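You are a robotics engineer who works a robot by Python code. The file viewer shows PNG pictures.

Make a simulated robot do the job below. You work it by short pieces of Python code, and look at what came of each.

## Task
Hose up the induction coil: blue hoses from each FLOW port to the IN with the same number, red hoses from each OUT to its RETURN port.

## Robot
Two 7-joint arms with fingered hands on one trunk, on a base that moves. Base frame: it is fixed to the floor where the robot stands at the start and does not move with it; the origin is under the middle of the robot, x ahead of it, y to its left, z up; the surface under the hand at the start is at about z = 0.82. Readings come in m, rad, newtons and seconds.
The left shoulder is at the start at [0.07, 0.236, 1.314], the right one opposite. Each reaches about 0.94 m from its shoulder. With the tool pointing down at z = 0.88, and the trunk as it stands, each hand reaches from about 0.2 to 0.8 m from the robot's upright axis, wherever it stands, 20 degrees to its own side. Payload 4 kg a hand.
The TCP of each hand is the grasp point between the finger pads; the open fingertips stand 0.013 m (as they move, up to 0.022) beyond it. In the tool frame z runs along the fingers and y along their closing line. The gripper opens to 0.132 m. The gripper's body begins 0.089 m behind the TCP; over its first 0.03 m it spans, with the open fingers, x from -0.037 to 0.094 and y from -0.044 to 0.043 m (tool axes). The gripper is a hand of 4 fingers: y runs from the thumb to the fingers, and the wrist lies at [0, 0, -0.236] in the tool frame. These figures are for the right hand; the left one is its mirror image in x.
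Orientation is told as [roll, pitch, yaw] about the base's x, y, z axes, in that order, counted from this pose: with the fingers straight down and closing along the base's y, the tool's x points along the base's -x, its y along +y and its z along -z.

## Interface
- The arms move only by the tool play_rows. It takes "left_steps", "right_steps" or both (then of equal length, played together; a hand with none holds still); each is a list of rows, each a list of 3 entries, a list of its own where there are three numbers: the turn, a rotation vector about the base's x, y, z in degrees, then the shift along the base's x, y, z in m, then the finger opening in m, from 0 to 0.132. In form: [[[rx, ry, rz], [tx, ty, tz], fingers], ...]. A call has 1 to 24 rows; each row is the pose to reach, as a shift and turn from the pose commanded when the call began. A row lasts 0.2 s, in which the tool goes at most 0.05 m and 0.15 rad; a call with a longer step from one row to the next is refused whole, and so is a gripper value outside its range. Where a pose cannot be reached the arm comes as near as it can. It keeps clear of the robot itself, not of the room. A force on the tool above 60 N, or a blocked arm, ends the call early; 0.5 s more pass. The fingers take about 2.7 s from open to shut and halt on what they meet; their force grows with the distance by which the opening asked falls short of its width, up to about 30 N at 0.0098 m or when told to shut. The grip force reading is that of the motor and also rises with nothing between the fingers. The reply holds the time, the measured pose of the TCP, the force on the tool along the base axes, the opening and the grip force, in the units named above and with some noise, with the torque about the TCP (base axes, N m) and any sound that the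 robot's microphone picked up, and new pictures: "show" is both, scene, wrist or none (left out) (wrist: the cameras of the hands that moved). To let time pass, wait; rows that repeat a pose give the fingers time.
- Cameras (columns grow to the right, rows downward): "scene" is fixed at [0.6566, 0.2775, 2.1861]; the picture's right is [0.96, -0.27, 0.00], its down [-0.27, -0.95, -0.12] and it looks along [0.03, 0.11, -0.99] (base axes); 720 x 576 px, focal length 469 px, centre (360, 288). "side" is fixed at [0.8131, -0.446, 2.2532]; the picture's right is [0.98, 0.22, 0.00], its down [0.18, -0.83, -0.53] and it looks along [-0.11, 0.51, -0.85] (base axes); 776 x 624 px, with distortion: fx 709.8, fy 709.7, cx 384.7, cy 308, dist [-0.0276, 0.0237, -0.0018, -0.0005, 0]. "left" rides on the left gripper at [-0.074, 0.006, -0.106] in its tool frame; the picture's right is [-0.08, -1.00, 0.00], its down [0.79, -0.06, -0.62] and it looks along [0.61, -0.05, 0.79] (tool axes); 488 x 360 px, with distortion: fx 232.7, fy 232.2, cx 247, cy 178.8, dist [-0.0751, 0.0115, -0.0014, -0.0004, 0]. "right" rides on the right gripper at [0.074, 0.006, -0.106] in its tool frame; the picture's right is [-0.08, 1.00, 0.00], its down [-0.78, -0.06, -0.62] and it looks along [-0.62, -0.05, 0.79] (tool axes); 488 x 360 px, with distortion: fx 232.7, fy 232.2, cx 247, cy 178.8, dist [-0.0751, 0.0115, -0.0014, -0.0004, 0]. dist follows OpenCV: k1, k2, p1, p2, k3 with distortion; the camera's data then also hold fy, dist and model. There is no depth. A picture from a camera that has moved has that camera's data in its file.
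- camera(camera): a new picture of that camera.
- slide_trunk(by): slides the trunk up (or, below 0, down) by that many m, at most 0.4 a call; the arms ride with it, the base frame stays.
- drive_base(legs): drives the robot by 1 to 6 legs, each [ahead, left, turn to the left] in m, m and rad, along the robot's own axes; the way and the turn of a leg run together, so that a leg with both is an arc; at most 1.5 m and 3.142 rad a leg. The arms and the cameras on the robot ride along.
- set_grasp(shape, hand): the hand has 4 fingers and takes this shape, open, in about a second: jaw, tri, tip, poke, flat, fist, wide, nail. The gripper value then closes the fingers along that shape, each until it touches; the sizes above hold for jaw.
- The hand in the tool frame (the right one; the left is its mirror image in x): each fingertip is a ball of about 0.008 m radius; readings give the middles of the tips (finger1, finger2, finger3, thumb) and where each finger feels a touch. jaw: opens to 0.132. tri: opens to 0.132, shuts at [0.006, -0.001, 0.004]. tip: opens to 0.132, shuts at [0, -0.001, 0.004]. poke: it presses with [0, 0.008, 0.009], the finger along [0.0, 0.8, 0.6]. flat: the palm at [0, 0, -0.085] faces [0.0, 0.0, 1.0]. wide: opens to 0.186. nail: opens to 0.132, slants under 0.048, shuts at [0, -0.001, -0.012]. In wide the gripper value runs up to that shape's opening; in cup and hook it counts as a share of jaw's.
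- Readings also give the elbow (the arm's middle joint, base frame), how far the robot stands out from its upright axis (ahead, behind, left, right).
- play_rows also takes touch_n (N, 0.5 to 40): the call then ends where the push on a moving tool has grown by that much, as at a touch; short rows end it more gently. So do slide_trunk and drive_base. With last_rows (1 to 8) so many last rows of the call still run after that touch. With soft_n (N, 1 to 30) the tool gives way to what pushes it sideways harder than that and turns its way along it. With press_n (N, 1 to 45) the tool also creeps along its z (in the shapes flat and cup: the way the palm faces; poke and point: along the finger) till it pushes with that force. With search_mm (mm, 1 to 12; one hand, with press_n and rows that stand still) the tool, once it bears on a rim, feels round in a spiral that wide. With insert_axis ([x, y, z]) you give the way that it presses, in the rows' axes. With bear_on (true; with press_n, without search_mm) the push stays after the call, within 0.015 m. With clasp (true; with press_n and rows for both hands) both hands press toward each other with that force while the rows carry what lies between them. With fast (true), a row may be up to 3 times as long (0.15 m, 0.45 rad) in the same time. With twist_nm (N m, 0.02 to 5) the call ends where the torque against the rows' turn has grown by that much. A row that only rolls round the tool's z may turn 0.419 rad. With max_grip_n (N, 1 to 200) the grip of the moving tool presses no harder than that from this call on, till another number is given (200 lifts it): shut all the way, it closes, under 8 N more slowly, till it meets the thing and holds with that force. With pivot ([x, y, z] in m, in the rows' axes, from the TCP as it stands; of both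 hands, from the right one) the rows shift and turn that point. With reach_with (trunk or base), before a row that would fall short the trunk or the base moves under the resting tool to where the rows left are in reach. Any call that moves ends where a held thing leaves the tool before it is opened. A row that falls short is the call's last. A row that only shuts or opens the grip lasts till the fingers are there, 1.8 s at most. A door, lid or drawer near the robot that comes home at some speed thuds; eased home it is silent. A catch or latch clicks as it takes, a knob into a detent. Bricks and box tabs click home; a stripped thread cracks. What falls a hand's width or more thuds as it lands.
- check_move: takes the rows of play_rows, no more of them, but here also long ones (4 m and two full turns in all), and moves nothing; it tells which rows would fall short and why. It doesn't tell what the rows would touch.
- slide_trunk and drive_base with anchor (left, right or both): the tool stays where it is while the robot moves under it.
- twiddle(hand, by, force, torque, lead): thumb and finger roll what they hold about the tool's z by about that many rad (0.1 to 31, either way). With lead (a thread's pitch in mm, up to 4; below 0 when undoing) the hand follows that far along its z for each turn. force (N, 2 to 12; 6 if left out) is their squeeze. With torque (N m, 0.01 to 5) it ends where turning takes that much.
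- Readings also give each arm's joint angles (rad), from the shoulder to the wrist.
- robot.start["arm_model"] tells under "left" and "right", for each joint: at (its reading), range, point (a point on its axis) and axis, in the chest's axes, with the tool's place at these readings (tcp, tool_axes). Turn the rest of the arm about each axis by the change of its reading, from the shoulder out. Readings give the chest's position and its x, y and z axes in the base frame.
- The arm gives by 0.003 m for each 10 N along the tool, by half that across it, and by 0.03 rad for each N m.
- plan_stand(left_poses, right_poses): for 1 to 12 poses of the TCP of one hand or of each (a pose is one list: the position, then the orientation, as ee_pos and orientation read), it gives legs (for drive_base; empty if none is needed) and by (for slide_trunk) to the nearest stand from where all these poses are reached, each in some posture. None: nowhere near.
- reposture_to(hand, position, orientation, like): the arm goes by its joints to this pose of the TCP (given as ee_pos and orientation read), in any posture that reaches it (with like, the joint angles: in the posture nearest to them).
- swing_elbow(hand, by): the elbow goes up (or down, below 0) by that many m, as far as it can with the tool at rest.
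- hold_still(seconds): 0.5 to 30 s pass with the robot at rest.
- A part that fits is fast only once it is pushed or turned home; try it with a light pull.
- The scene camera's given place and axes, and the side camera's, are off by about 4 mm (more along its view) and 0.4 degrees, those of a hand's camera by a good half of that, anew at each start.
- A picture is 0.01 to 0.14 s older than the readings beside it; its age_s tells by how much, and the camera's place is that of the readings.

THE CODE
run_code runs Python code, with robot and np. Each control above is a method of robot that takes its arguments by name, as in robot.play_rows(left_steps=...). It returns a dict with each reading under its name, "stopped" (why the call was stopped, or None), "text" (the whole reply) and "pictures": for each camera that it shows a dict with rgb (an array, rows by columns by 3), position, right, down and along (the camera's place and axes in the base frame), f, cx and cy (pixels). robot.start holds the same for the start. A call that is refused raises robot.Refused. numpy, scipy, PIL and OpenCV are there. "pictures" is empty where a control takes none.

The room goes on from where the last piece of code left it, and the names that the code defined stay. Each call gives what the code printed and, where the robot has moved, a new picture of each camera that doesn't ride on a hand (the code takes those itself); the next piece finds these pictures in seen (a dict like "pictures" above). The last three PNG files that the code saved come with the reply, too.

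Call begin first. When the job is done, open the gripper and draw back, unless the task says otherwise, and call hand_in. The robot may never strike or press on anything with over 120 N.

Request:
begin()

```text
The code runs in /workdir/runs/start0.
clock: 0.0
left_ee_pos: [0.3267, 0.4539, 1.231]
left_orientation: [-0.002, 0.001, 0.0]
left_force: [-0.1, -0.1, -0.1]
left_torque: [0.01, 0.01, -0.01]
left_grip_width: 0.132
left_grip_force: 0.0
left_shape: jaw
left_fingertips: [[-0.0222, 0.0739, 0.0049], [-0.0001, 0.0734, 0.0054], [0.0226, 0.074, 0.005], [0.0003, -0.0758, 0.004]]
left_joint angles: [0.278, 2.56, -0.237, 2.192, -1.021, 0.827, -2.546]
left_elbow: [0.0207, 0.4303, 1.5972]
right_ee_pos: [0.4769, 0.0847, 1.3355]
right_orientation: [-0.001, 0.001, 0.001]
right_force: [0.4, 0.5, 0.4]
right_torque: [0.02, -0.01, 0.03]
right_grip_width: 0.132
right_grip_force: 0.0
right_shape: jaw
right_fingertips: [[0.0231, 0.0744, 0.0047], [0.0003, 0.0742, 0.0051], [-0.0233, 0.074, 0.005], [0.0002, -0.0758, 0.0044]]
right_joint angles: [2.62, -0.223, -2.124, 1.196, -1.306, 1.23, 1.279]
right_elbow: [0.2509, -0.1315, 1.5928]
trunk travel left (down, up): [-0.793, 0.147]
robot x, y, heading: [-0.001, 0.0016, -0.002]
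stands out: [0.527, 0.288, 0.539, 0.302]
chest position: [0.0017, 0.0033, 1.3135]
chest axes: [[1.0, 0.0, -0.0022], [0.0, 1.0, -0.002], [0.0022, 0.002, 1.0]]
at 0 s; pictures: scene, side
```

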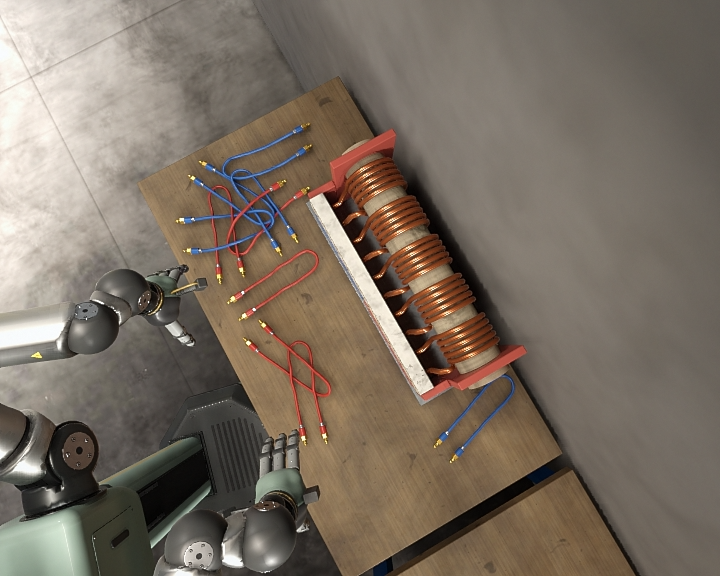

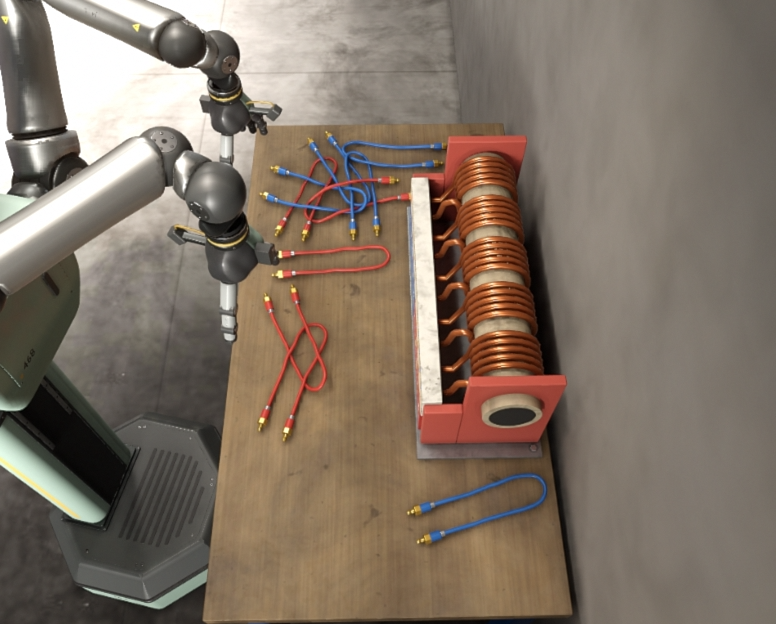

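```python
import numpy as np, cv2, json
from PIL import Image
print(robot.start.keys())
for k,v in robot.start['pictures'].items():
    print(k, {a:b for a,b in v.items() if a!='rgb'})
print(robot.start['arm_model'])
def save(img,name,crop=None,s=1):
    if crop: 
        x0,y0,x1,y1=crop; img=img[y0:y1,x0:x1]
    img=cv2.resize(img,None,fx=s,fy=s,interpolation=cv2.INTER_CUBIC)
    Image.fromarray(img).save(name)
P=robot.start['pictures']
save(P['scene']['rgb'],'a.png',(130,60,580,500),3)
l=robot.camera(camera='left');r=robot.camera(camera='right')
print(l['text'])
print({a:b for a,b in l['pictures']['left'].items() if a!='rgb'})
save(np.hstack([l['pictures']['left']['rgb'],r['pictures']['right']['rgb']]),'b.png',None,2)
save(P['side']['rgb'],'c.png',(230,100,590,570),3)
```

```text
dict_keys(['stopped', 'text', 'clock', 'left_ee_pos', 'left_orientation', 'left_force', 'left_torque', 'left_grip_width', 'left_grip_force', 'left_shape', 'left_fingertips', 'left_joint angles', 'left_elbow', 'right_ee_pos', 'right_orientation', 'right_force', 'right_torque', 'right_grip_width', 'right_grip_force', 'right_shape', 'right_fingertips', 'right_joint angles', 'right_elbow', 'trunk travel left (down, up)', 'robot x, y, heading', 'stands out', 'chest position', 'chest axes', 'pictures', 'arm_model'])
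scene {'position': array([0.6566, 0.2775, 2.1861]), 'right': array([ 0.9615, -0.2748,  0.    ]), 'down': array([-0.2729, -0.9546, -0.1195]), 'along': array([ 0.0329,  0.1149, -0.9928]), 'f': 468.8, 'cx': 360.0, 'cy': 288.0, 'age_s': 0.11}
right {'position': array([0.4046, 0.0908, 1.4401]), 'right': array([7.71e-02, 9.97e-01, 7.00e-04]), 'down': array([ 0.7857, -0.0611,  0.6157]), 'along': array([ 0.6138, -0.0469, -0.7881]), 'f': 232.7, 'cx': 247.0, 'cy': 178.8, 'fy': 232.2, 'dist': array([-0.0751,  0.0115, -0.0014, -0.0004,  0.    ]), 'model': 'radial', 'age_s': 0.124}
left {'position': array([0.3992, 0.4591, 1.337 ]), 'right': array([ 7.960e-02, -9.968e-01,  4.000e-04]), 'down': array([-0.7854, -0.0625,  0.6158]), 'along': array([-0.6138, -0.0494, -0.7879]), 'f': 232.7, 'cx': 247.0, 'cy': 178.8, 'fy': 232.2, 'dist': array([-0.0751,  0.0115, -0.0014, -0.0004,  0.    ]), 'model': 'radial', 'age_s': 0.123}
side {'position': array([ 0.8131, -0.446 ,  2.2532]), 'right': array([0.9764, 0.2159, 0.    ]), 'down': array([ 0.1837, -0.8309, -0.5252]), 'along': array([-0.1134,  0.5128, -0.851 ]), 'f': 709.8, 'cx': 384.7, 'cy': 308.0, 'fy': 709.7, 'dist': array([-0.0276,  0.0237, -0.0018, -0.0005,  0.    ]), 'model': 'radial', 'age_s': 0.135}
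{'left': {'at': [0.27698, 2.5611, -0.23684, 2.19213, -1.02154, 0.82676, -2.54678], 'range': [[-1.15192, 2.96706], [-0.40143, 2.56563], [-2.56563, 2.56563], [0.03491, 2.51327], [-1.46608, 1.46608], [-2.00713, 2.00713], [-3.00197, 3.00197]], 'point': [[0.0671, 0.1597, 0.0007], [0.0671, 0.2329, 0.0009], [0.0431, 0.2899, 0.0848], [0.0175, 0.429, 0.285], [0.2878, 0.402, 0.2099], [0.3204, 0.45, 0.157], [0.3206, 0.4501, 0.102]], 'axis': [[0.0, -1.0, -0.002], [0.9613, -0.0005, 0.2756], [0.2305, -0.5468, -0.8049], [-0.0786, 0.814, -0.5755], [-0.3772, -0.5587, -0.7387], [-0.8281, 0.5605, -0.0011], [-0.0033, -0.0029, 1.0]], 'slides': [False, False, False, False, False, False, False], 'tcp': [0.3212, 0.4506, -0.0794], 'tool_axes': [[-1.0, 0.0002, -0.0033], [0.0002, 1.0, 0.0029], [0.0033, 0.0029, -1.0]]}, 'right': {'at': [2.62044, -0.22358, -2.12459, 1.19607, -1.30516, 1.22976, 1.27863], 'range': [[-1.15192, 2.96706], [-0.40143, 2.56563], [-2.56563, 2.56563], [0.03491, 2.51327], [-1.46608, 1.46608], [-2.00713, 2.00713], [-3.00197, 3.00197]], 'point': [[0.0671, -0.1649, 0.0001], [0.0671, -0.2381, 0.0], [0.1175, -0.2152, 0.0882], [0.2465, -0.1356, 0.2809], [0.4007, 0.1003, 0.2871], [0.4716, 0.0791, 0.2611], [0.4718, 0.0793, 0.2061]], 'axis': [[0.0, -1.0, -0.002], [0.8684, 0.001, -0.4959], [0.4836, 0.2201, 0.8472], [-0.7964, 0.5122, 0.3215], [0.3171, -0.099, 0.9432], [0.2879, 0.9577, 0.0038], [0.0033, 0.0029, -1.0]], 'slides': [False, False, False, False, False, False, False], 'tcp': [0.4724, 0.0798, 0.0247], 'tool_axes': [[-1.0, -0.0001, -0.0033], [-0.0001, 1.0, 0.0029], [0.0033, 0.0029, -1.0]]}}
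taken
{'position': array([0.3992, 0.4591, 1.337 ]), 'right': array([ 7.960e-02, -9.968e-01,  4.000e-04]), 'down': array([-0.7854, -0.0625,  0.6158]), 'along': array([-0.6138, -0.0494, -0.7879]), 'f': 232.7, 'cx': 247.0, 'cy': 178.8, 'fy': 232.2, 'dist': array([-0.0751,  0.0115, -0.0014, -0.0004,  0.    ]), 'model': 'radial', 'age_s': 0.123}
at 0 s; pictures: a.png, b.png, c.png
```

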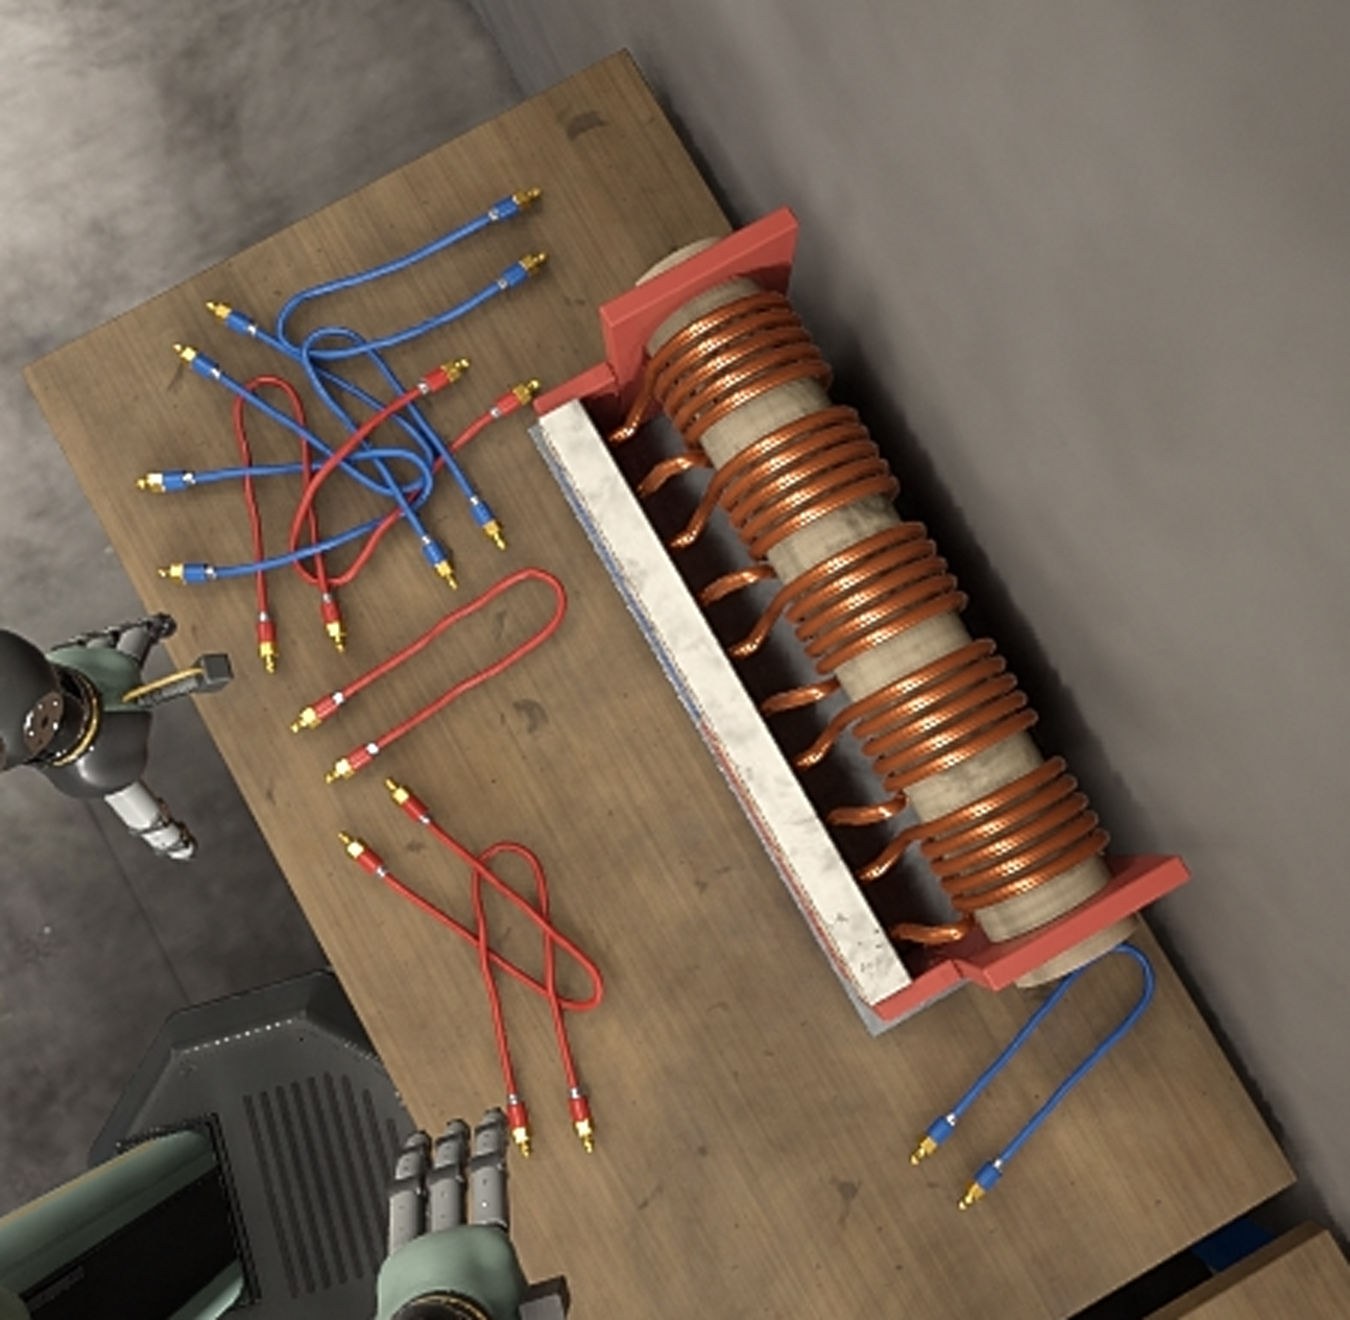

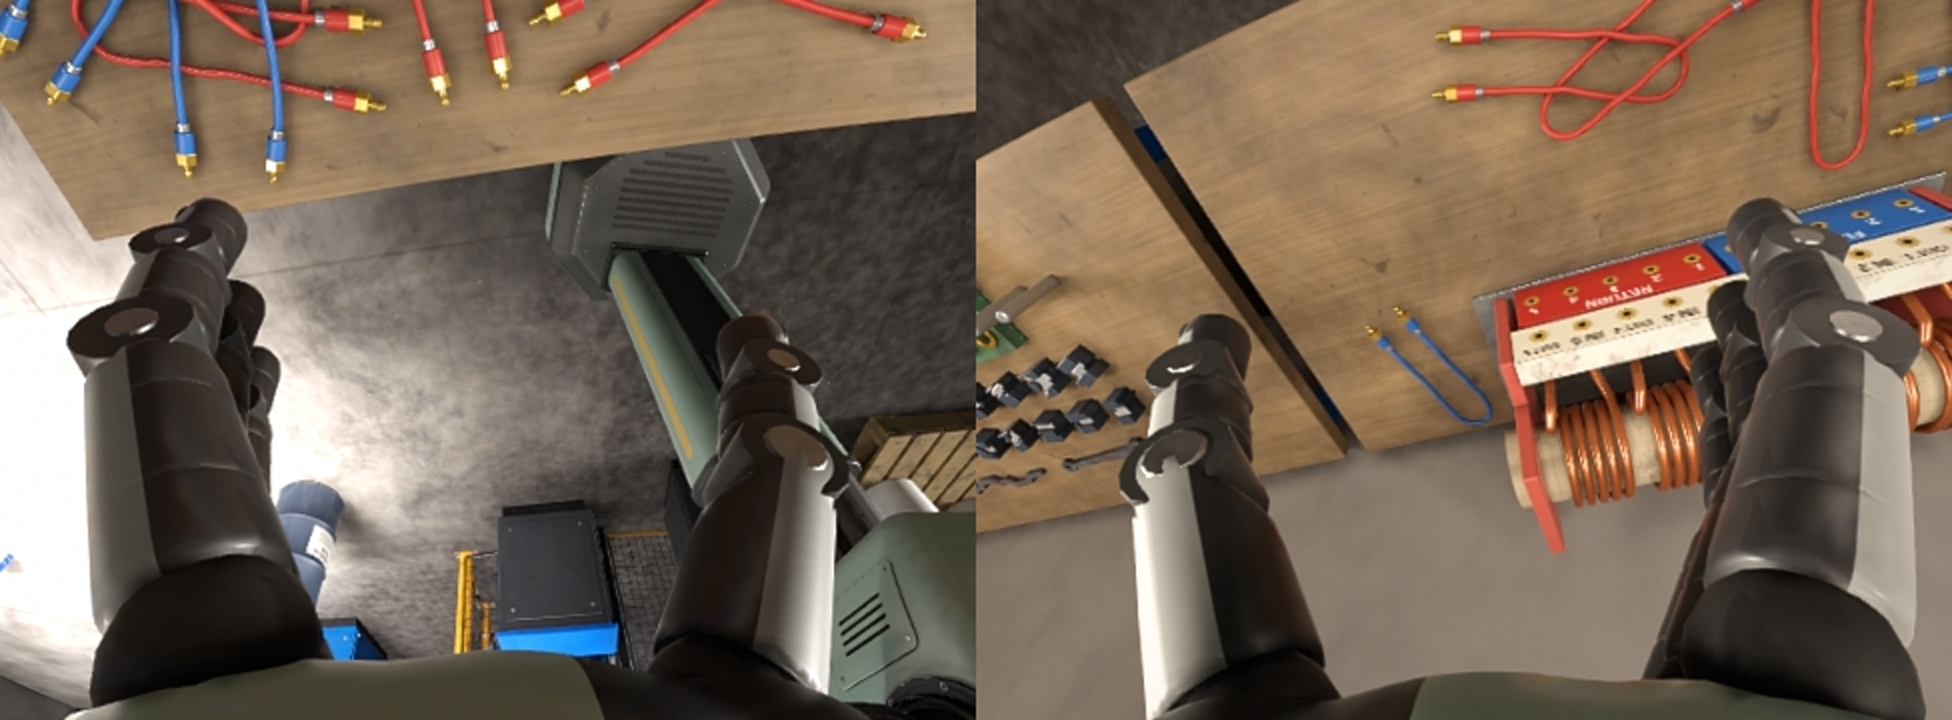

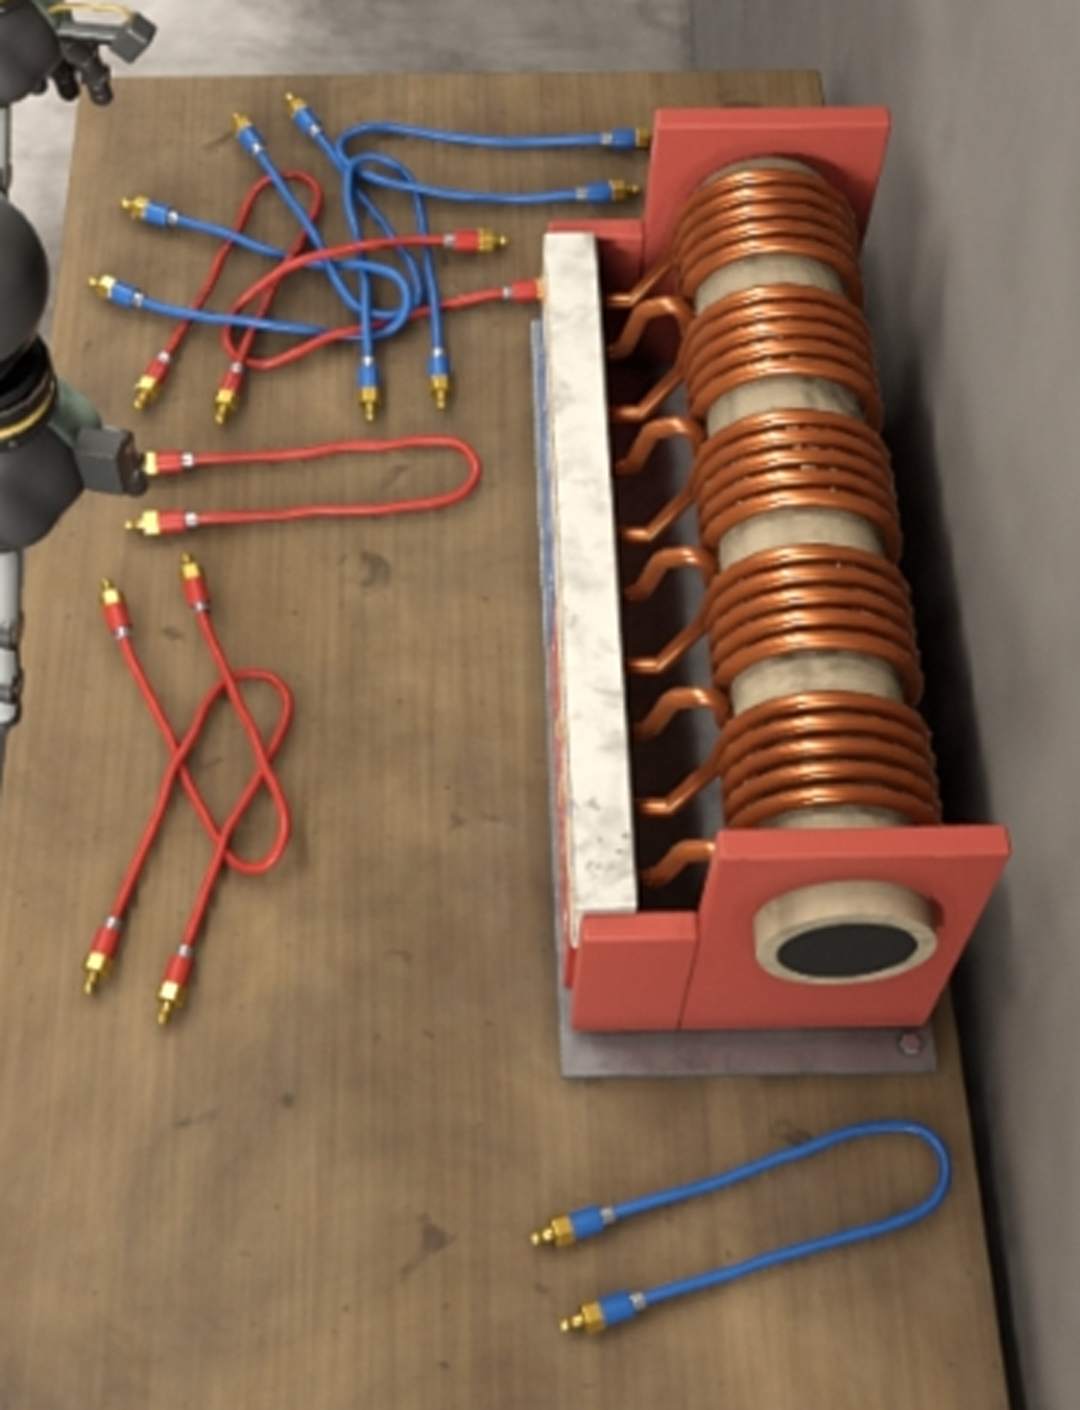

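```python
import time
lib = r'''
import numpy as np, cv2, time, datetime
from PIL import Image
from scipy.spatial.transform import Rotation as Rot, Slerp
np.set_printoptions(precision=4,suppress=True,linewidth=160)
R0=np.diag([-1.,1,-1])
def o2R(o): return Rot.from_euler('xyz',o).as_matrix()@R0
def R2o(R): return Rot.from_matrix(R@R0.T).as_euler('xyz')
def unit(v): v=np.asarray(v,float); return v/np.linalg.norm(v)
def camK(c):
    K=np.array([[c['f'],0,c['cx']],[0,c.get('fy',c['f']),c['cy']],[0,0,1.]])
    d=np.array(c.get('dist',np.zeros(5)),float)
    Rc=np.array([c['right'],c['down'],c['along']],float).T
    u,s,vt=np.linalg.svd(Rc); Rc=u@vt
    return K,d,Rc,np.array(c['position'],float)
def ray(c,uv):
    K,d,Rc,p=camK(c)
    uv=np.array(uv,float).reshape(-1,1,2)
    n=cv2.undistortPointsIter(uv,K,d,None,None,(3,50,1e-9)).reshape(-1,2)
    v=np.c_[n,np.ones(len(n))]@Rc.T
    v/=np.linalg.norm(v,axis=1)[:,None]
    return p,(v[0] if len(v)==1 else v)
def proj(c,X):
    K,d,Rc,p=camK(c)
    X=np.array(X,float); sh=X.shape
    Y=(X.reshape(-1,3)-p)@Rc
    x=Y[:,0]/Y[:,2]; y=Y[:,1]/Y[:,2]; r2=x*x+y*y
    k=1+d[0]*r2+d[1]*r2*r2+d[4]*r2**3
    u=x*k+2*d[2]*x*y+d[3]*(r2+2*x*x); v=y*k+d[2]*(r2+2*y*y)+2*d[3]*x*y
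    o=np.c_[K[0,0]*u+K[0,2],K[1,1]*v+K[1,2]]
    o[Y[:,2]<=0]=-1e4
    return o.reshape(sh[:-1]+(2,))
def onplane(c,uv,p0,n):
    p,v=ray(c,uv); n=np.asarray(n,float)
    t=((np.asarray(p0)-p)@n)/(v@n)
    return p+(v*t if v.ndim==1 else v*t[:,None])
def onz(c,uv,z): return onplane(c,uv,[0,0,z],[0,0,1])
def tri(obs):
    A=np.zeros((3,3));b=np.zeros(3);L=[]
    for c,uv in obs:
        p,v=ray(c,uv);M=np.eye(3)-np.outer(v,v);A+=M;b+=M@p;L.append((M,p))
    X=np.linalg.solve(A,b)
    return X,[round(float(np.linalg.norm(M@(X-p))),4) for M,p in L]
def save(img,name,crop=None,s=1):
    if crop:
        x0,y0,x1,y1=crop; img=img[y0:y1,x0:x1]
    img=cv2.resize(img,None,fx=s,fy=s,interpolation=cv2.INTER_CUBIC)
    Image.fromarray(img).save(name)
def warp(c,O,ex,ey,xr,yr,res):
    xs=np.arange(xr[0],xr[1],res*np.sign(xr[1]-xr[0])); ys=np.arange(yr[0],yr[1],res*np.sign(yr[1]-yr[0]))
    G=np.asarray(O)+xs[None,:,None]*np.asarray(ex)+ys[:,None,None]*np.asarray(ey)
    uv=proj(c,G).astype(np.float32)
    return cv2.remap(c['rgb'],uv[...,0],uv[...,1],cv2.INTER_CUBIC)
def grid(img,xr,yr,res,step,lines=False):
    img=img.copy();H,W=img.shape[:2]
    for x in np.arange(np.ceil(min(xr)/step)*step,max(xr),step):
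        u=int(round(abs(x-xr[0])/res))
        cv2.line(img,(u,0),(u,10),(255,255,0),1); cv2.putText(img,'%d'%round(x*1000),(u-14,24),0,0.42,(255,255,0),1,cv2.LINE_AA)
        for y in np.arange(np.ceil(min(yr)/step)*step,max(yr),step):
            v=int(round(abs(y-yr[0])/res)); cv2.drawMarker(img,(u,v),(255,255,255),cv2.MARKER_CROSS,5,1)
    for y in np.arange(np.ceil(min(yr)/step)*step,max(yr),step):
        v=int(round(abs(y-yr[0])/res))
        cv2.line(img,(0,v),(10,v),(255,255,0),1); cv2.putText(img,'%d'%round(y*1000),(12,v+5),0,0.42,(255,255,0),1,cv2.LINE_AA)
    return img
'''
open('lib0.py','w').write(lib); exec(lib)
S=P['scene'];D=P['side']
a=lambda x,y:(130+(x+.5)/3-.5,60+(y+.5)/3-.5)
c=lambda x,y:(230+(x+.5)/3-.5,100+(y+.5)/3-.5)
pts={'tbl far left':((25,370),(80,70)),'tbl far right':((626,48),(820,70)),
'blue tip1':((913,1161),(532,1240)),'blue tip2':((961,1206),(562,1327)),'blue clamp1':((951,1119),(607,1216)),'blue clamp2':((996,1163),(638,1301)),
'red tip':((526,1155),(89,991)),'red clamp':((514,1100),(113,924)),
'panel top near':((872,1003),(580,912)),'panel top near back':((910,984),(637,912)),'panel top far':((541,416),(545,235)),'panel top far b':((578,400),(596,235)),
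'base corner':((875,1036),(563,1076)),'coilplate top':((1190,877),(1010,845))}
for k,(p,q) in pts.items(): print(k,*tri([(S,a(*p)),(D,c(*q))]))
save(r['pictures']['right']['rgb'],'b.png',(240,70,488,210),6)
```

```text
tbl far left [0.1519 0.9129 0.8478] [0.004, 0.004]
tbl far right [0.8181 1.0918 0.8201] [0.0016, 0.0016]
blue tip1 [ 0.7744 -0.0517  0.8363] [0.0028, 0.0028]
blue tip2 [ 0.8052 -0.1029  0.835 ] [0.0031, 0.0031]
blue clamp1 [ 0.8199 -0.0252  0.8361] [0.0025, 0.0025]
blue clamp2 [ 0.8495 -0.0754  0.8325] [0.0018, 0.0018]
red tip [0.4317 0.0527 0.8369] [0.0014, 0.0014]
red clamp [0.4342 0.1041 0.8408] [0.0017, 0.0017]
panel top near [0.7658 0.1177 0.9937] [0.0018, 0.0018]
panel top near back [0.801  0.1244 0.9962] [0.0012, 0.0012]
panel top far [0.6319 0.6786 0.9931] [0.0032, 0.0032]
panel top far b [0.6692 0.6828 0.9974] [0.0008, 0.0008]
base corner [0.7731 0.0659 0.8327] [0.0034, 0.0034]
coilplate top [1.0104 0.1578 1.1202] [0.0019, 0.0019]
at 0 s; pictures: b.png
```

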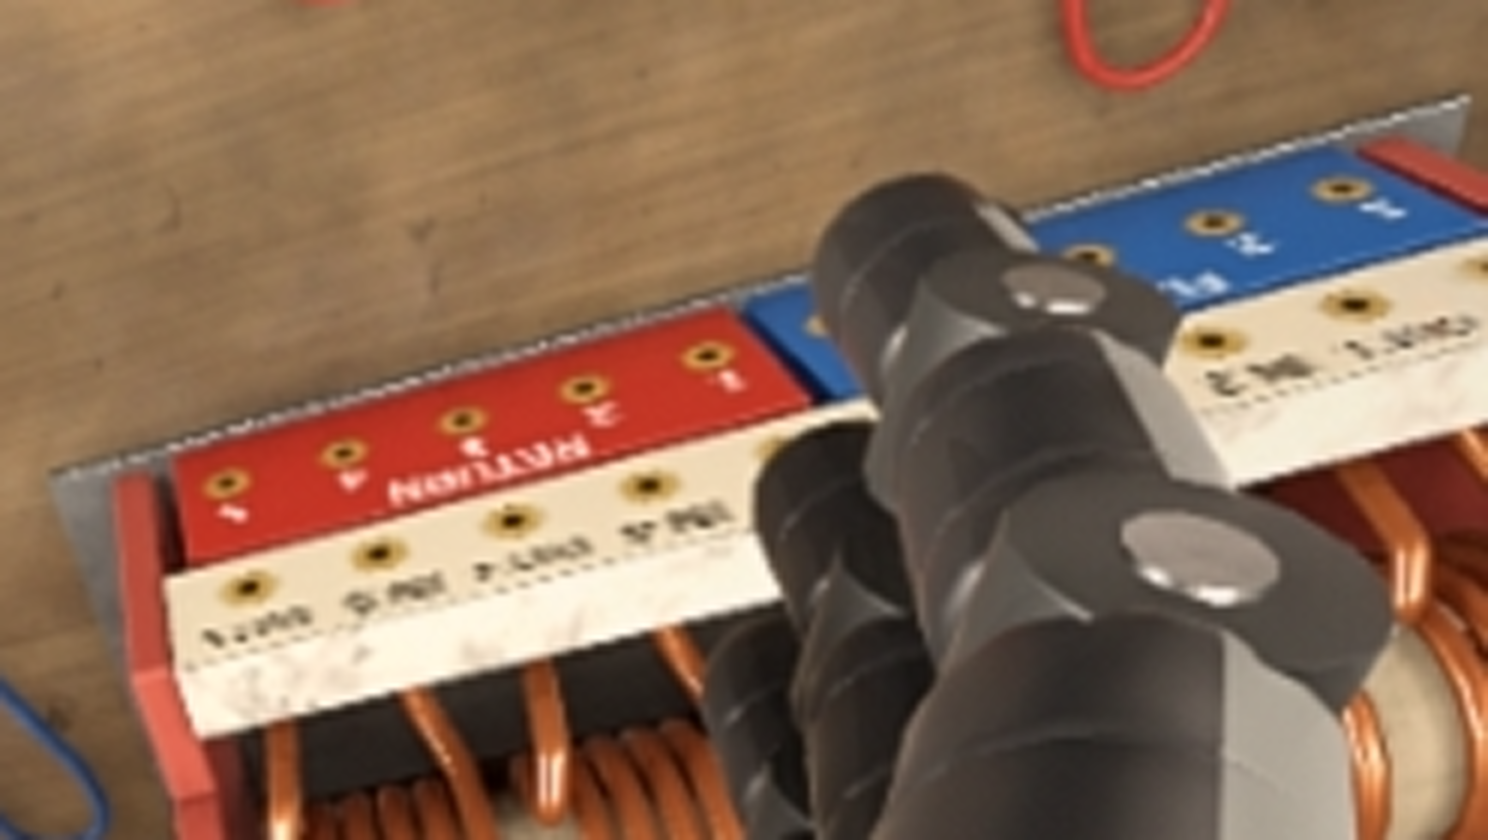

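```python
lib = r'''
ST={'r':robot.start}
def upd(r):
    if 'right_ee_pos' in r: ST['r']=r
    return r
def pose(h):
    r=ST['r']; return np.array(r[h+'_ee_pos'],float),o2R(r[h+'_orientation'])
def gw(h): return ST['r'][h+'_grip_width']
GR=globals().get('GR',{'left':0.132,'right':0.132})
TH=np.radians(13.4)
U=np.array([np.cos(TH),np.sin(TH),0]);V=np.array([-np.sin(TH),np.cos(TH),0]);Z=np.array([0,0,1.])
def W(u,v,z): return u*U+v*V+z*Z
def toP(p): p=np.asarray(p); return np.stack([p@U,p@V,p[...,2]],-1)
def Rz(a): return Rot.from_euler('z',a,degrees=True).as_matrix()
def Ry(a): return Rot.from_euler('y',a,degrees=True).as_matrix()
def Rx(a): return Rot.from_euler('x',a,degrees=True).as_matrix()
def HR(yaw,tilt,roll=0):
    "yaw (deg) from panel axis U; tilt: fingers lean forward"
    return Rz(np.degrees(TH)+yaw)@Rx(roll)@Ry(-tilt)@R0
def row(h,p,R,g,ref=None):
    p0,Rr=ref or pose(h)
    return [list(np.degrees(Rot.from_matrix(R@Rr.T).as_rotvec())),list(np.asarray(p)-p0),float(g)]
def interp(p0,Ra,p1,Rb,ds=0.04,da=0.12,nmin=1):
    rv=Rot.from_matrix(Rb@Ra.T).as_rotvec()
    n=int(max(nmin,np.ceil(np.linalg.norm(p1-p0)/ds),np.ceil(np.linalg.norm(rv)/da)))
    return [(p0+(p1-p0)*k/n,Rot.from_rotvec(rv*k/n).as_matrix()@Ra) for k in range(1,n+1)]
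def brief(h,r=None):
    r=r or ST['r']; p=np.array(r[h+'_ee_pos']); F=np.array(r[h+'_force'])
    ex=[l for l in r['text'].split('\n') if not any(l.startswith(s) for s in ('clock','left_','right_','trunk travel','robot x','stands out','chest'))]
    print(h,'t=%.0f'%r['clock'],'P',toP(p),'F',toP(F).round(1),'w %.4f gf %.1f'%(r[h+'_grip_width'],r[h+'_grip_force']),'q',np.round(r[h+'_joint angles'],2),'STOP:%s'%r['stopped'] if r['stopped'] else '',' | '.join(ex))
def path(h,wps,g=None,ds=0.04,da=0.12,quiet=False,**kw):
    "wps: list of (p,R)"
    if g is not None: GR[h]=g
    p0,Ra=pose(h); L=[]
    for p1,Rb in wps:
        p1=p0 if p1 is None else np.asarray(p1,float); Rb=Ra if Rb is None else Rb
        L+=interp(p0,Ra,p1,Rb,ds,da); p0,Ra=p1,Rb
    nch=int(np.ceil(len(L)/24)); per=int(np.ceil(len(L)/nch))
    for i in range(0,len(L),per):
        ch=L[i:i+per]
        r=upd(robot.play_rows(**{h+'_steps':[row(h,p,R,GR[h]) for p,R in ch]},**kw))
        p,R=pose(h); e=np.linalg.norm(p-ch[-1][0]); ea=Rot.from_matrix(R@ch[-1][1].T).magnitude()
        if r['stopped'] or e>0.012 or ea>0.06:
            if not quiet or not r['stopped']: print('PATH off: %.4f m %.3f rad'%(e,ea)); brief(h)
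            return False
    if not quiet: brief(h)
    return True
def go(h,p=None,R=None,**kw): return path(h,[(p,R)],**kw)
def chk(h,wps):
    rows=[row(h,p,R,GR[h]) for p,R in wps]
    return robot.check_move(**{h+'_steps':rows})['text']
def cam(n):
    return robot.camera(camera=n)['pictures'][n]
def still(t=0.5): return upd(robot.hold_still(seconds=t))
'''
open('lib1.py','w').write(lib); exec(lib)
print(toP(np.array([[0.7658,0.1177,0.9937],[0.6319,0.6786,0.9931]])))
print(toP(pose('left')[0]),toP(pose('right')[0]))
res=0.001
im=warp(S,[0,0,0.829],-V,U,(-0.95,0.45),(1.1,0.3),res)
im=grid(im,(0.95,-0.45),(1.1,0.3),res,0.1)
save(im,'a.png')
print(chk('right',[(W(0.6,0.05,1.05),HR(0,25))]))
print(chk('right',[(W(0.6,0.05,1.05),HR(0,25)),(W(0.66,0.05,0.93),HR(0,30)),(W(0.66,0.4,0.93),HR(0,30))]))
```

```text
[[ 0.7722 -0.063   0.9937]
 [ 0.772   0.5137  0.9931]]
[0.423  0.3658 1.231 ] [ 0.4835 -0.0281  1.3355]
every row is in reach
right fingertips at the last pose, as now bent (base frame): [[0.537, 0.254, 1.036], [0.557, 0.259, 1.046], [0.577, 0.264, 1.056], [0.591, 0.114, 1.047]]
right hand would fall short: row 3 (row 3: the arm would meet the robot's body; short by 0.311 m and 0.0 rad; no clear posture reaches the last pose from here; it does with the base 0.0 m ahead and 0.3 to the left; with reach_with the robot looks for a place from which the rows are in reach)
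right fingertips at the last pose, as now bent (base frame): [[0.515, 0.609, 0.915], [0.534, 0.614, 0.926], [0.554, 0.618, 0.938], [0.568, 0.468, 0.927]]
at 0 s; pictures: scene, side, a.png
```

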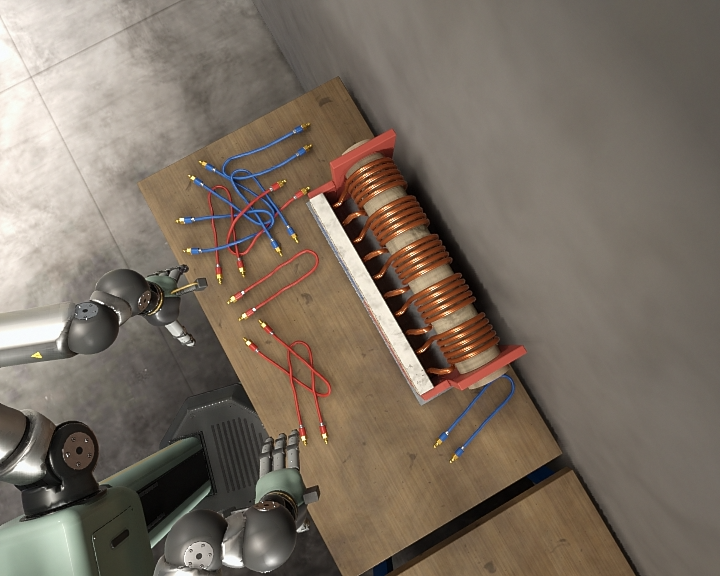

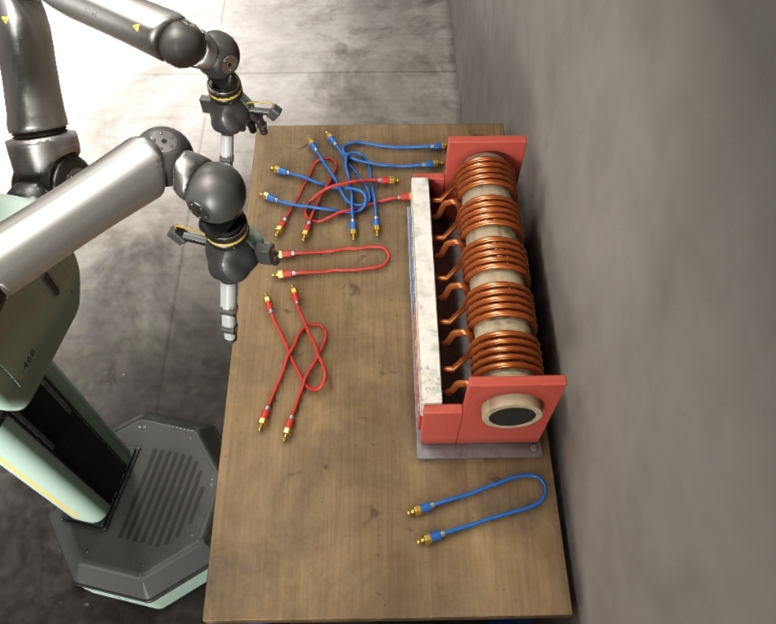

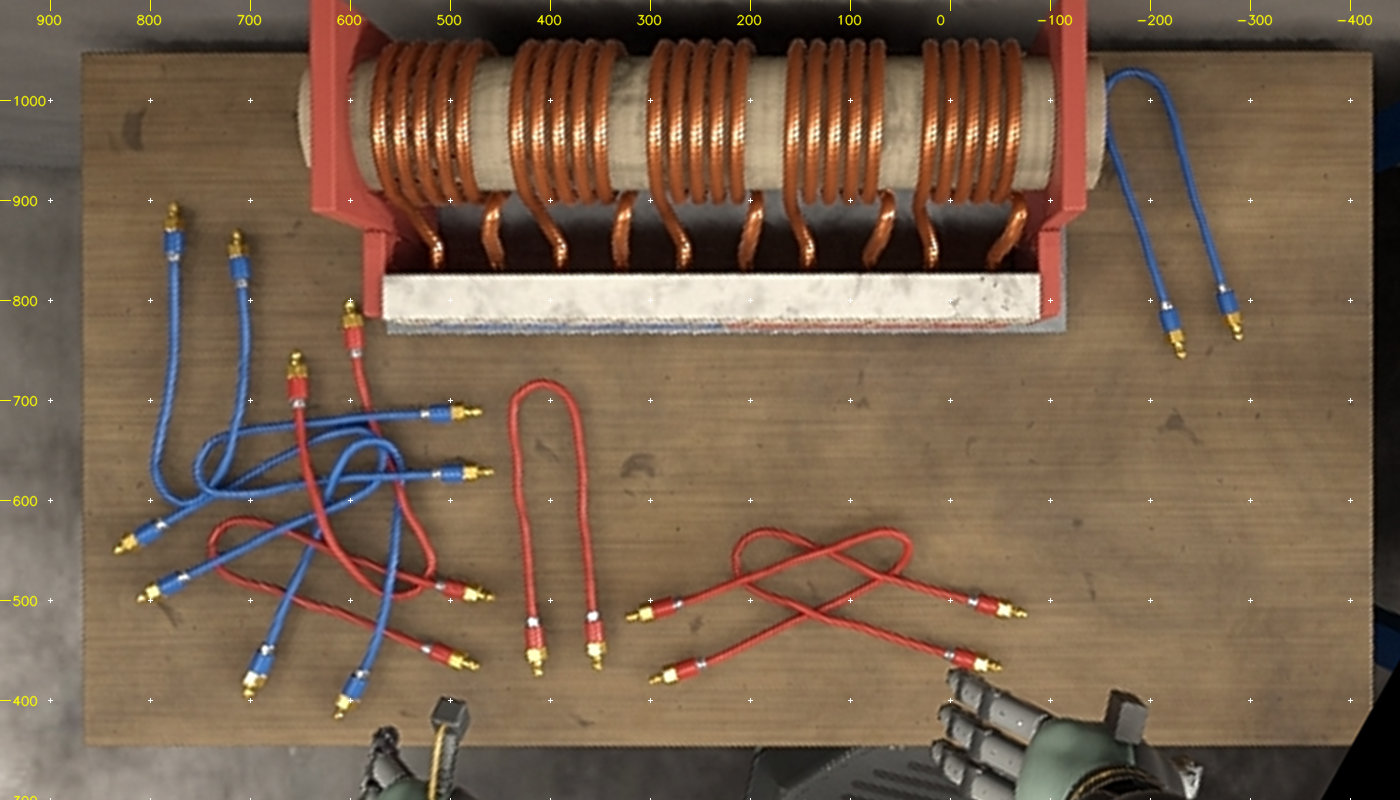

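```python
views=[]
go('right',W(0.6,0.03,1.05),HR(0,25))
views.append(cam('right'))
go('right',W(0.68,0.03,0.93),HR(0,30))
views.append(cam('right'))
save(np.hstack([v['rgb'][::-1,::-1] for v in views]),'a.png',None,2)
```

```text
right t=3 P [0.5989 0.0304 1.0493] F [-0.6  0.1  0.7] w 0.1320 gf 0.1 q [ 2.05 -0.28 -2.1   1.42 -0.93  0.11  1.53]  right joints allow a turn about the tool's z of: [1.745, -0.698]
right t=4 P [0.681  0.0274 0.9311] F [-0.5 -0.5  0.6] w 0.1320 gf 0.0 q [ 1.57 -0.34 -2.02  0.92 -0.96 -0.19  1.08]  right joints allow a turn about the tool's z of: [3.491, -4.189]
at 4 s; pictures: scene, side, a.png
```

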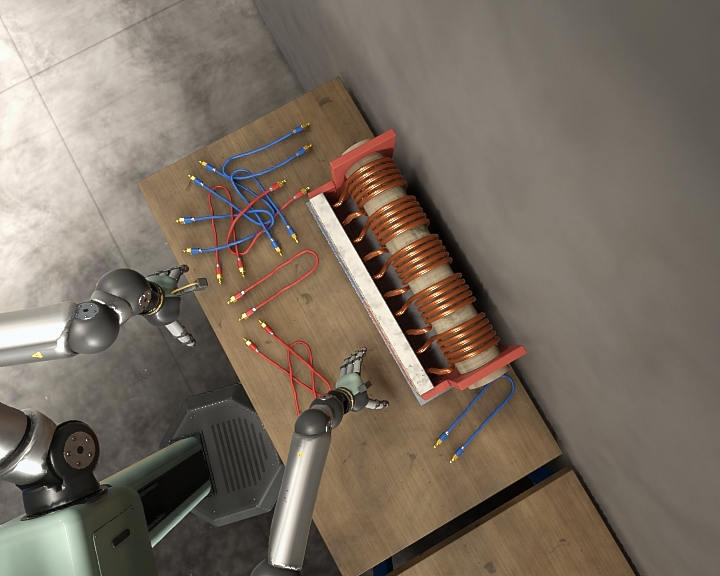

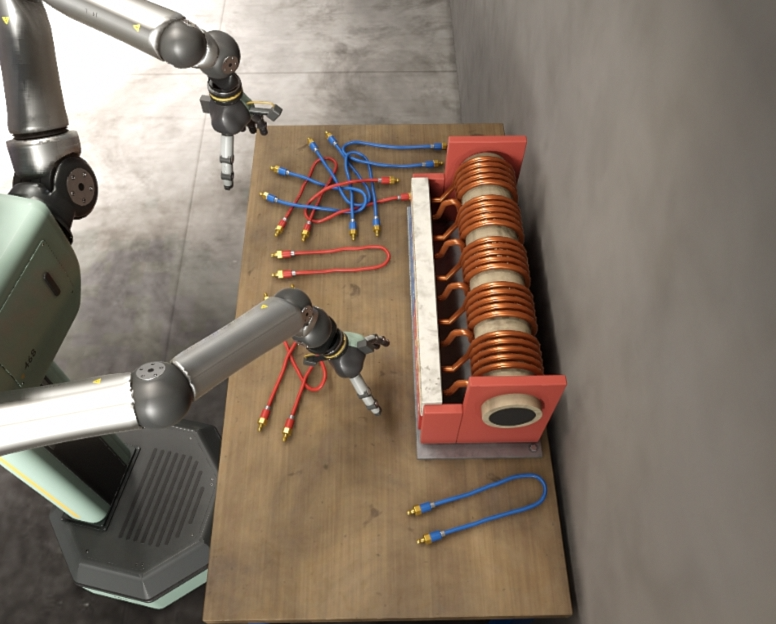

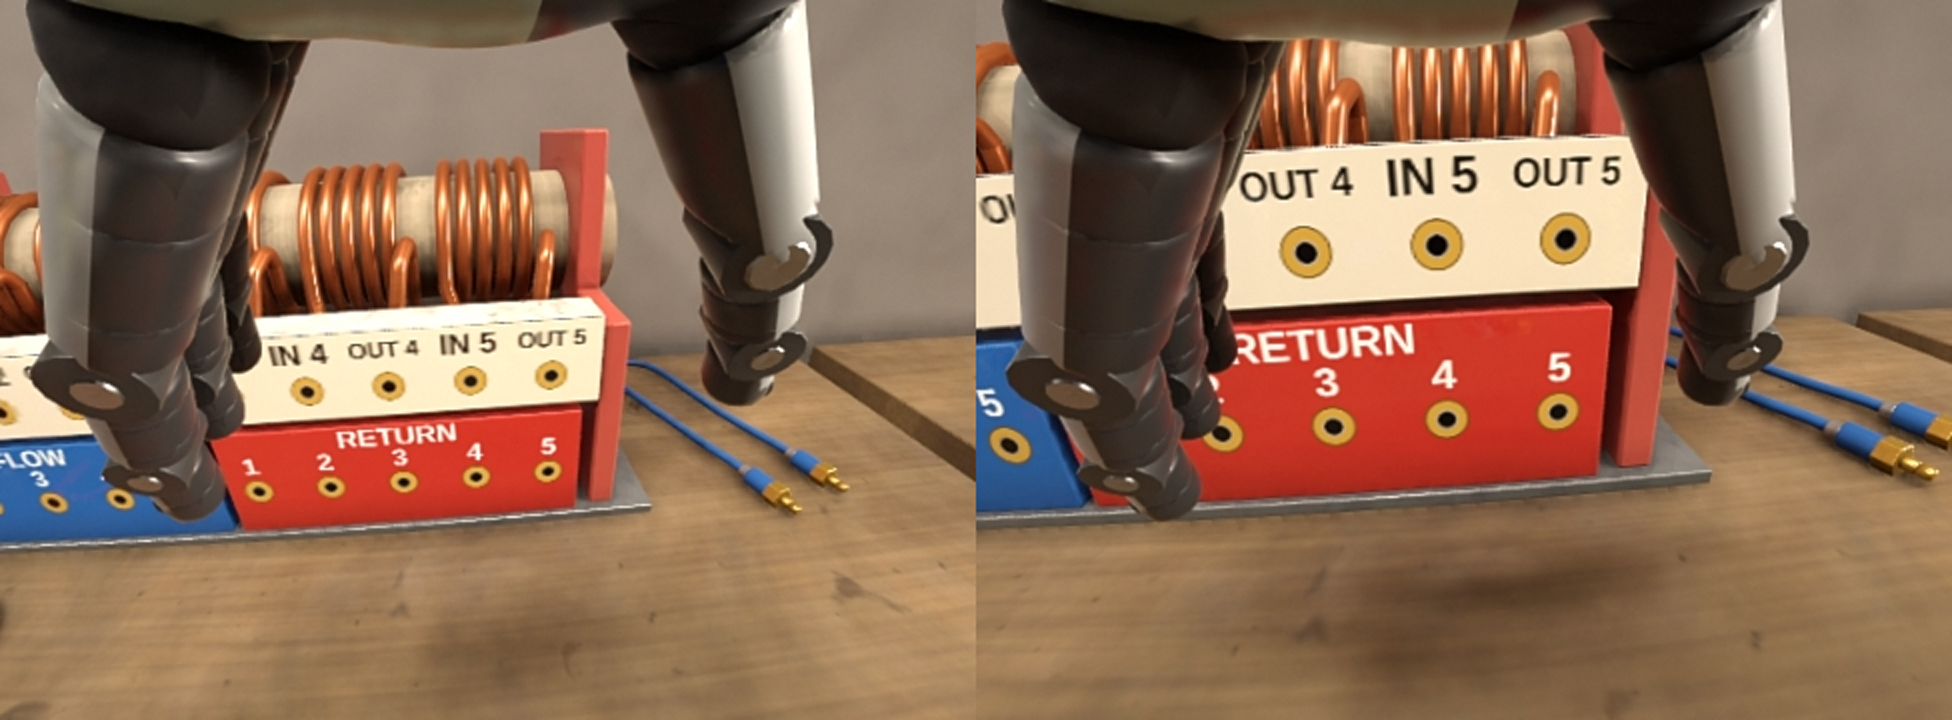

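```python
go('right',W(0.55,0.0,1.08),HR(-10,25))
def base():
    x,y,h=ST['r']['robot x, y, heading']; return x,y,h
def drive_to(u,v,hd=0,**kw):
    x,y,h=base(); T=W(u,v,0); H=TH+np.radians(hd)
    legs=[]
    if abs(H-h)>0.02: legs.append([0,0,H-h]); h=H
    d=Rz(-np.degrees(h))@(T-np.array([x,y,0]))
    legs.append([float(d[0]),float(d[1]),0])
    r=upd(robot.drive_base(legs=legs,**kw)); x,y,h=base()
    print('base',toP(np.array([x,y,0]))[:2],np.degrees(h-TH).round(1),r['stopped'])
    return r
r=drive_to(0.0,0.35)
print(r['text'])
```

```text
right t=7 P [0.5498 0.0012 1.0815] F [ 0.2 -0.4 -0.6] w 0.1320 gf 0.0 q [ 2.   -0.16 -1.85  1.59 -1.26 -0.02  1.69]  right joints allow a turn about the tool's z of: [1.396, -2.443]
base [0.0031 0.3537] -0.5 None
clock: 10.1
left_ee_pos: [0.1369, 0.861, 1.2308]
left_orientation: [-0.001, 0.001, 0.227]
left_force: [0.4, 0.7, 0.4]
left_torque: [0.02, -0.01, -0.03]
left_grip_width: 0.132
left_grip_force: 0.0
left_shape: jaw
left_fingertips: [[-0.0222, 0.0739, 0.0049], [-0.0001, 0.0734, 0.0054], [0.0226, 0.074, 0.005], [0.0003, -0.0758, 0.004]]
left_joint angles: [0.278, 2.564, -0.236, 2.192, -1.023, 0.831, -2.546]
left_elbow: [-0.1562, 0.7714, 1.595]
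right_ee_pos: [0.4126, 0.5881, 1.0816]
right_orientation: [0.001, -0.442, 0.288]
right_force: [-0.1, -0.5, 0.0]
right_torque: [0.03, 0.0, 0.02]
right_grip_width: 0.132
right_grip_force: 0.0
right_shape: jaw
right_fingertips: [[0.0231, 0.0744, 0.0047], [0.0003, 0.0742, 0.0051], [-0.0233, 0.074, 0.005], [0.0002, -0.0758, 0.0044]]
right_joint angles: [2.002, -0.154, -1.852, 1.593, -1.265, -0.023, 1.691]
right_elbow: [0.3262, 0.2834, 1.4443]
trunk travel left (down, up): [-0.792, 0.148]
robot x, y, heading: [-0.079, 0.3448, 0.226]
stands out: [0.565, 0.288, 0.536, 0.301]
chest position: [-0.0754, 0.3471, 1.3139]
chest axes: [[0.9744, 0.225, -0.0026], [-0.225, 0.9744, -0.0002], [0.0025, 0.0008, 1.0]]
at 10 s; pictures: scene, side
```

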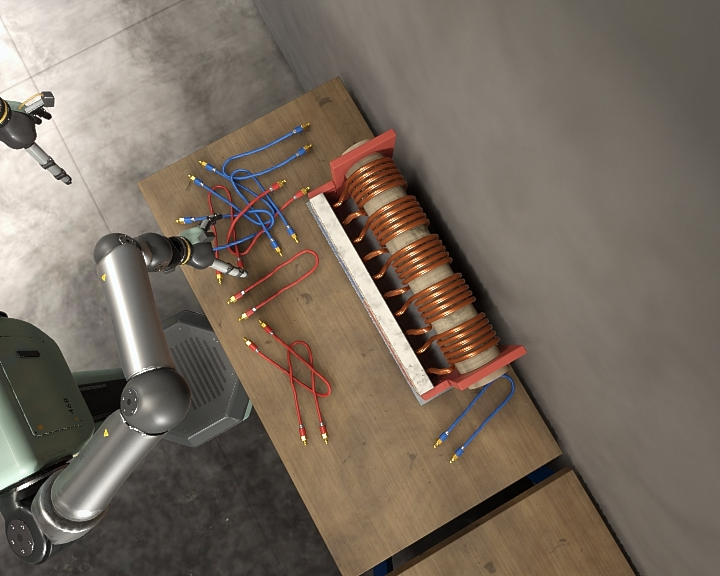

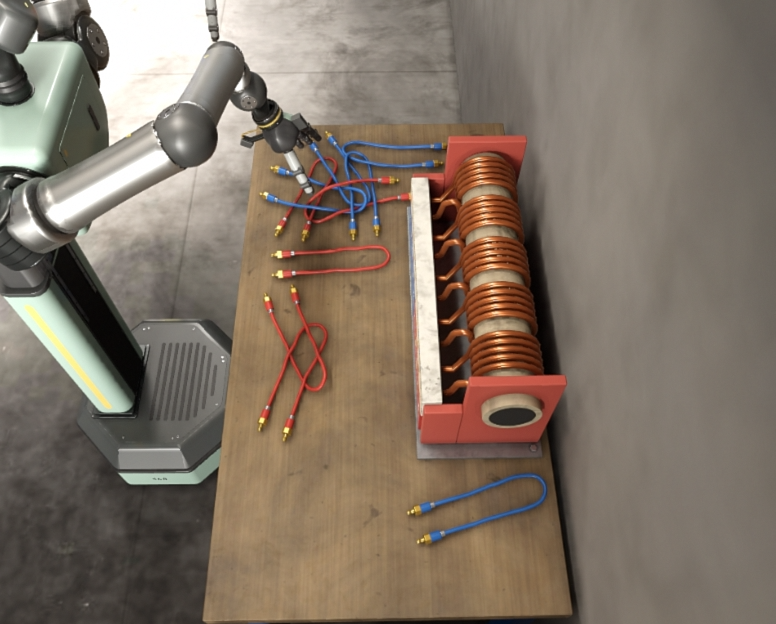

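```python
SV=[]
def snap(h='right',t=0.5):
    still(t); c=cam(h); c['tool']=pose(h); return c
for (u,v,z,yaw,tilt) in [(0.66,0.43,0.97,0,30),(0.68,0.33,0.94,15,30),(0.68,0.24,0.94,0,35),(0.68,0.14,0.94,-20,30),(0.68,0.04,0.94,0,20),(0.66,0.06,1.0,25,15)]:
    ok=go('right',W(u,v,z),HR(yaw,tilt))
    SV.append(snap())
ims=[v['rgb'][::-1,::-1] for v in SV]
save(np.vstack([np.hstack(ims[:3]),np.hstack(ims[3:])]),'a.png',None,1.3)
```

```text
right t=12 P [0.6617 0.4318 0.9693] F [ 0.6 -0.5 -0.7] w 0.1320 gf 0.1 q [ 1.78 -0.15 -2.11  1.28 -1.01 -0.16  1.45]  right joints allow a turn about the tool's z of: [4.712, -4.712]
right t=14 P [0.6798 0.331  0.9391] F [0.9 0.3 0.3] w 0.1320 gf 0.1 q [ 1.77  0.18 -2.2   1.49 -0.73 -0.21  1.05]  right joints allow a turn about the tool's z of: [5.061, -4.189]
right t=16 P [0.68   0.2352 0.9403] F [ 0.4  0.  -0.5] w 0.1320 gf 0.0 q [ 1.74  0.38 -2.16  1.64 -0.82 -0.45  1.2 ]  right joints allow a turn about the tool's z of: [5.411, -4.363]
right t=18 P [0.6776 0.1378 0.9395] F [-0.1 -1.1  0.5] w 0.1320 gf 0.1 q [ 1.74  0.46 -2.15  1.57 -1.   -0.36  1.43]  right joints allow a turn about the tool's z of: [1.745, -4.538]
right t=19 P [0.6804 0.0414 0.9393] F [-1.   0.2 -1.1] w 0.1320 gf 0.1 q [ 1.76  0.72 -2.15  1.46 -0.86 -0.05  0.75]  right joints allow a turn about the tool's z of: [2.443, -3.84]
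right t=21 P [0.6594 0.0606 1.    ] F [-0.3  0.6  0.4] w 0.1320 gf 0.0 q [ 1.9   0.73 -2.17  1.48 -0.95  0.19  0.34]  right joints allow a turn about the tool's z of: [2.793, -3.491]
at 21 s; pictures: scene, side, a.png
```

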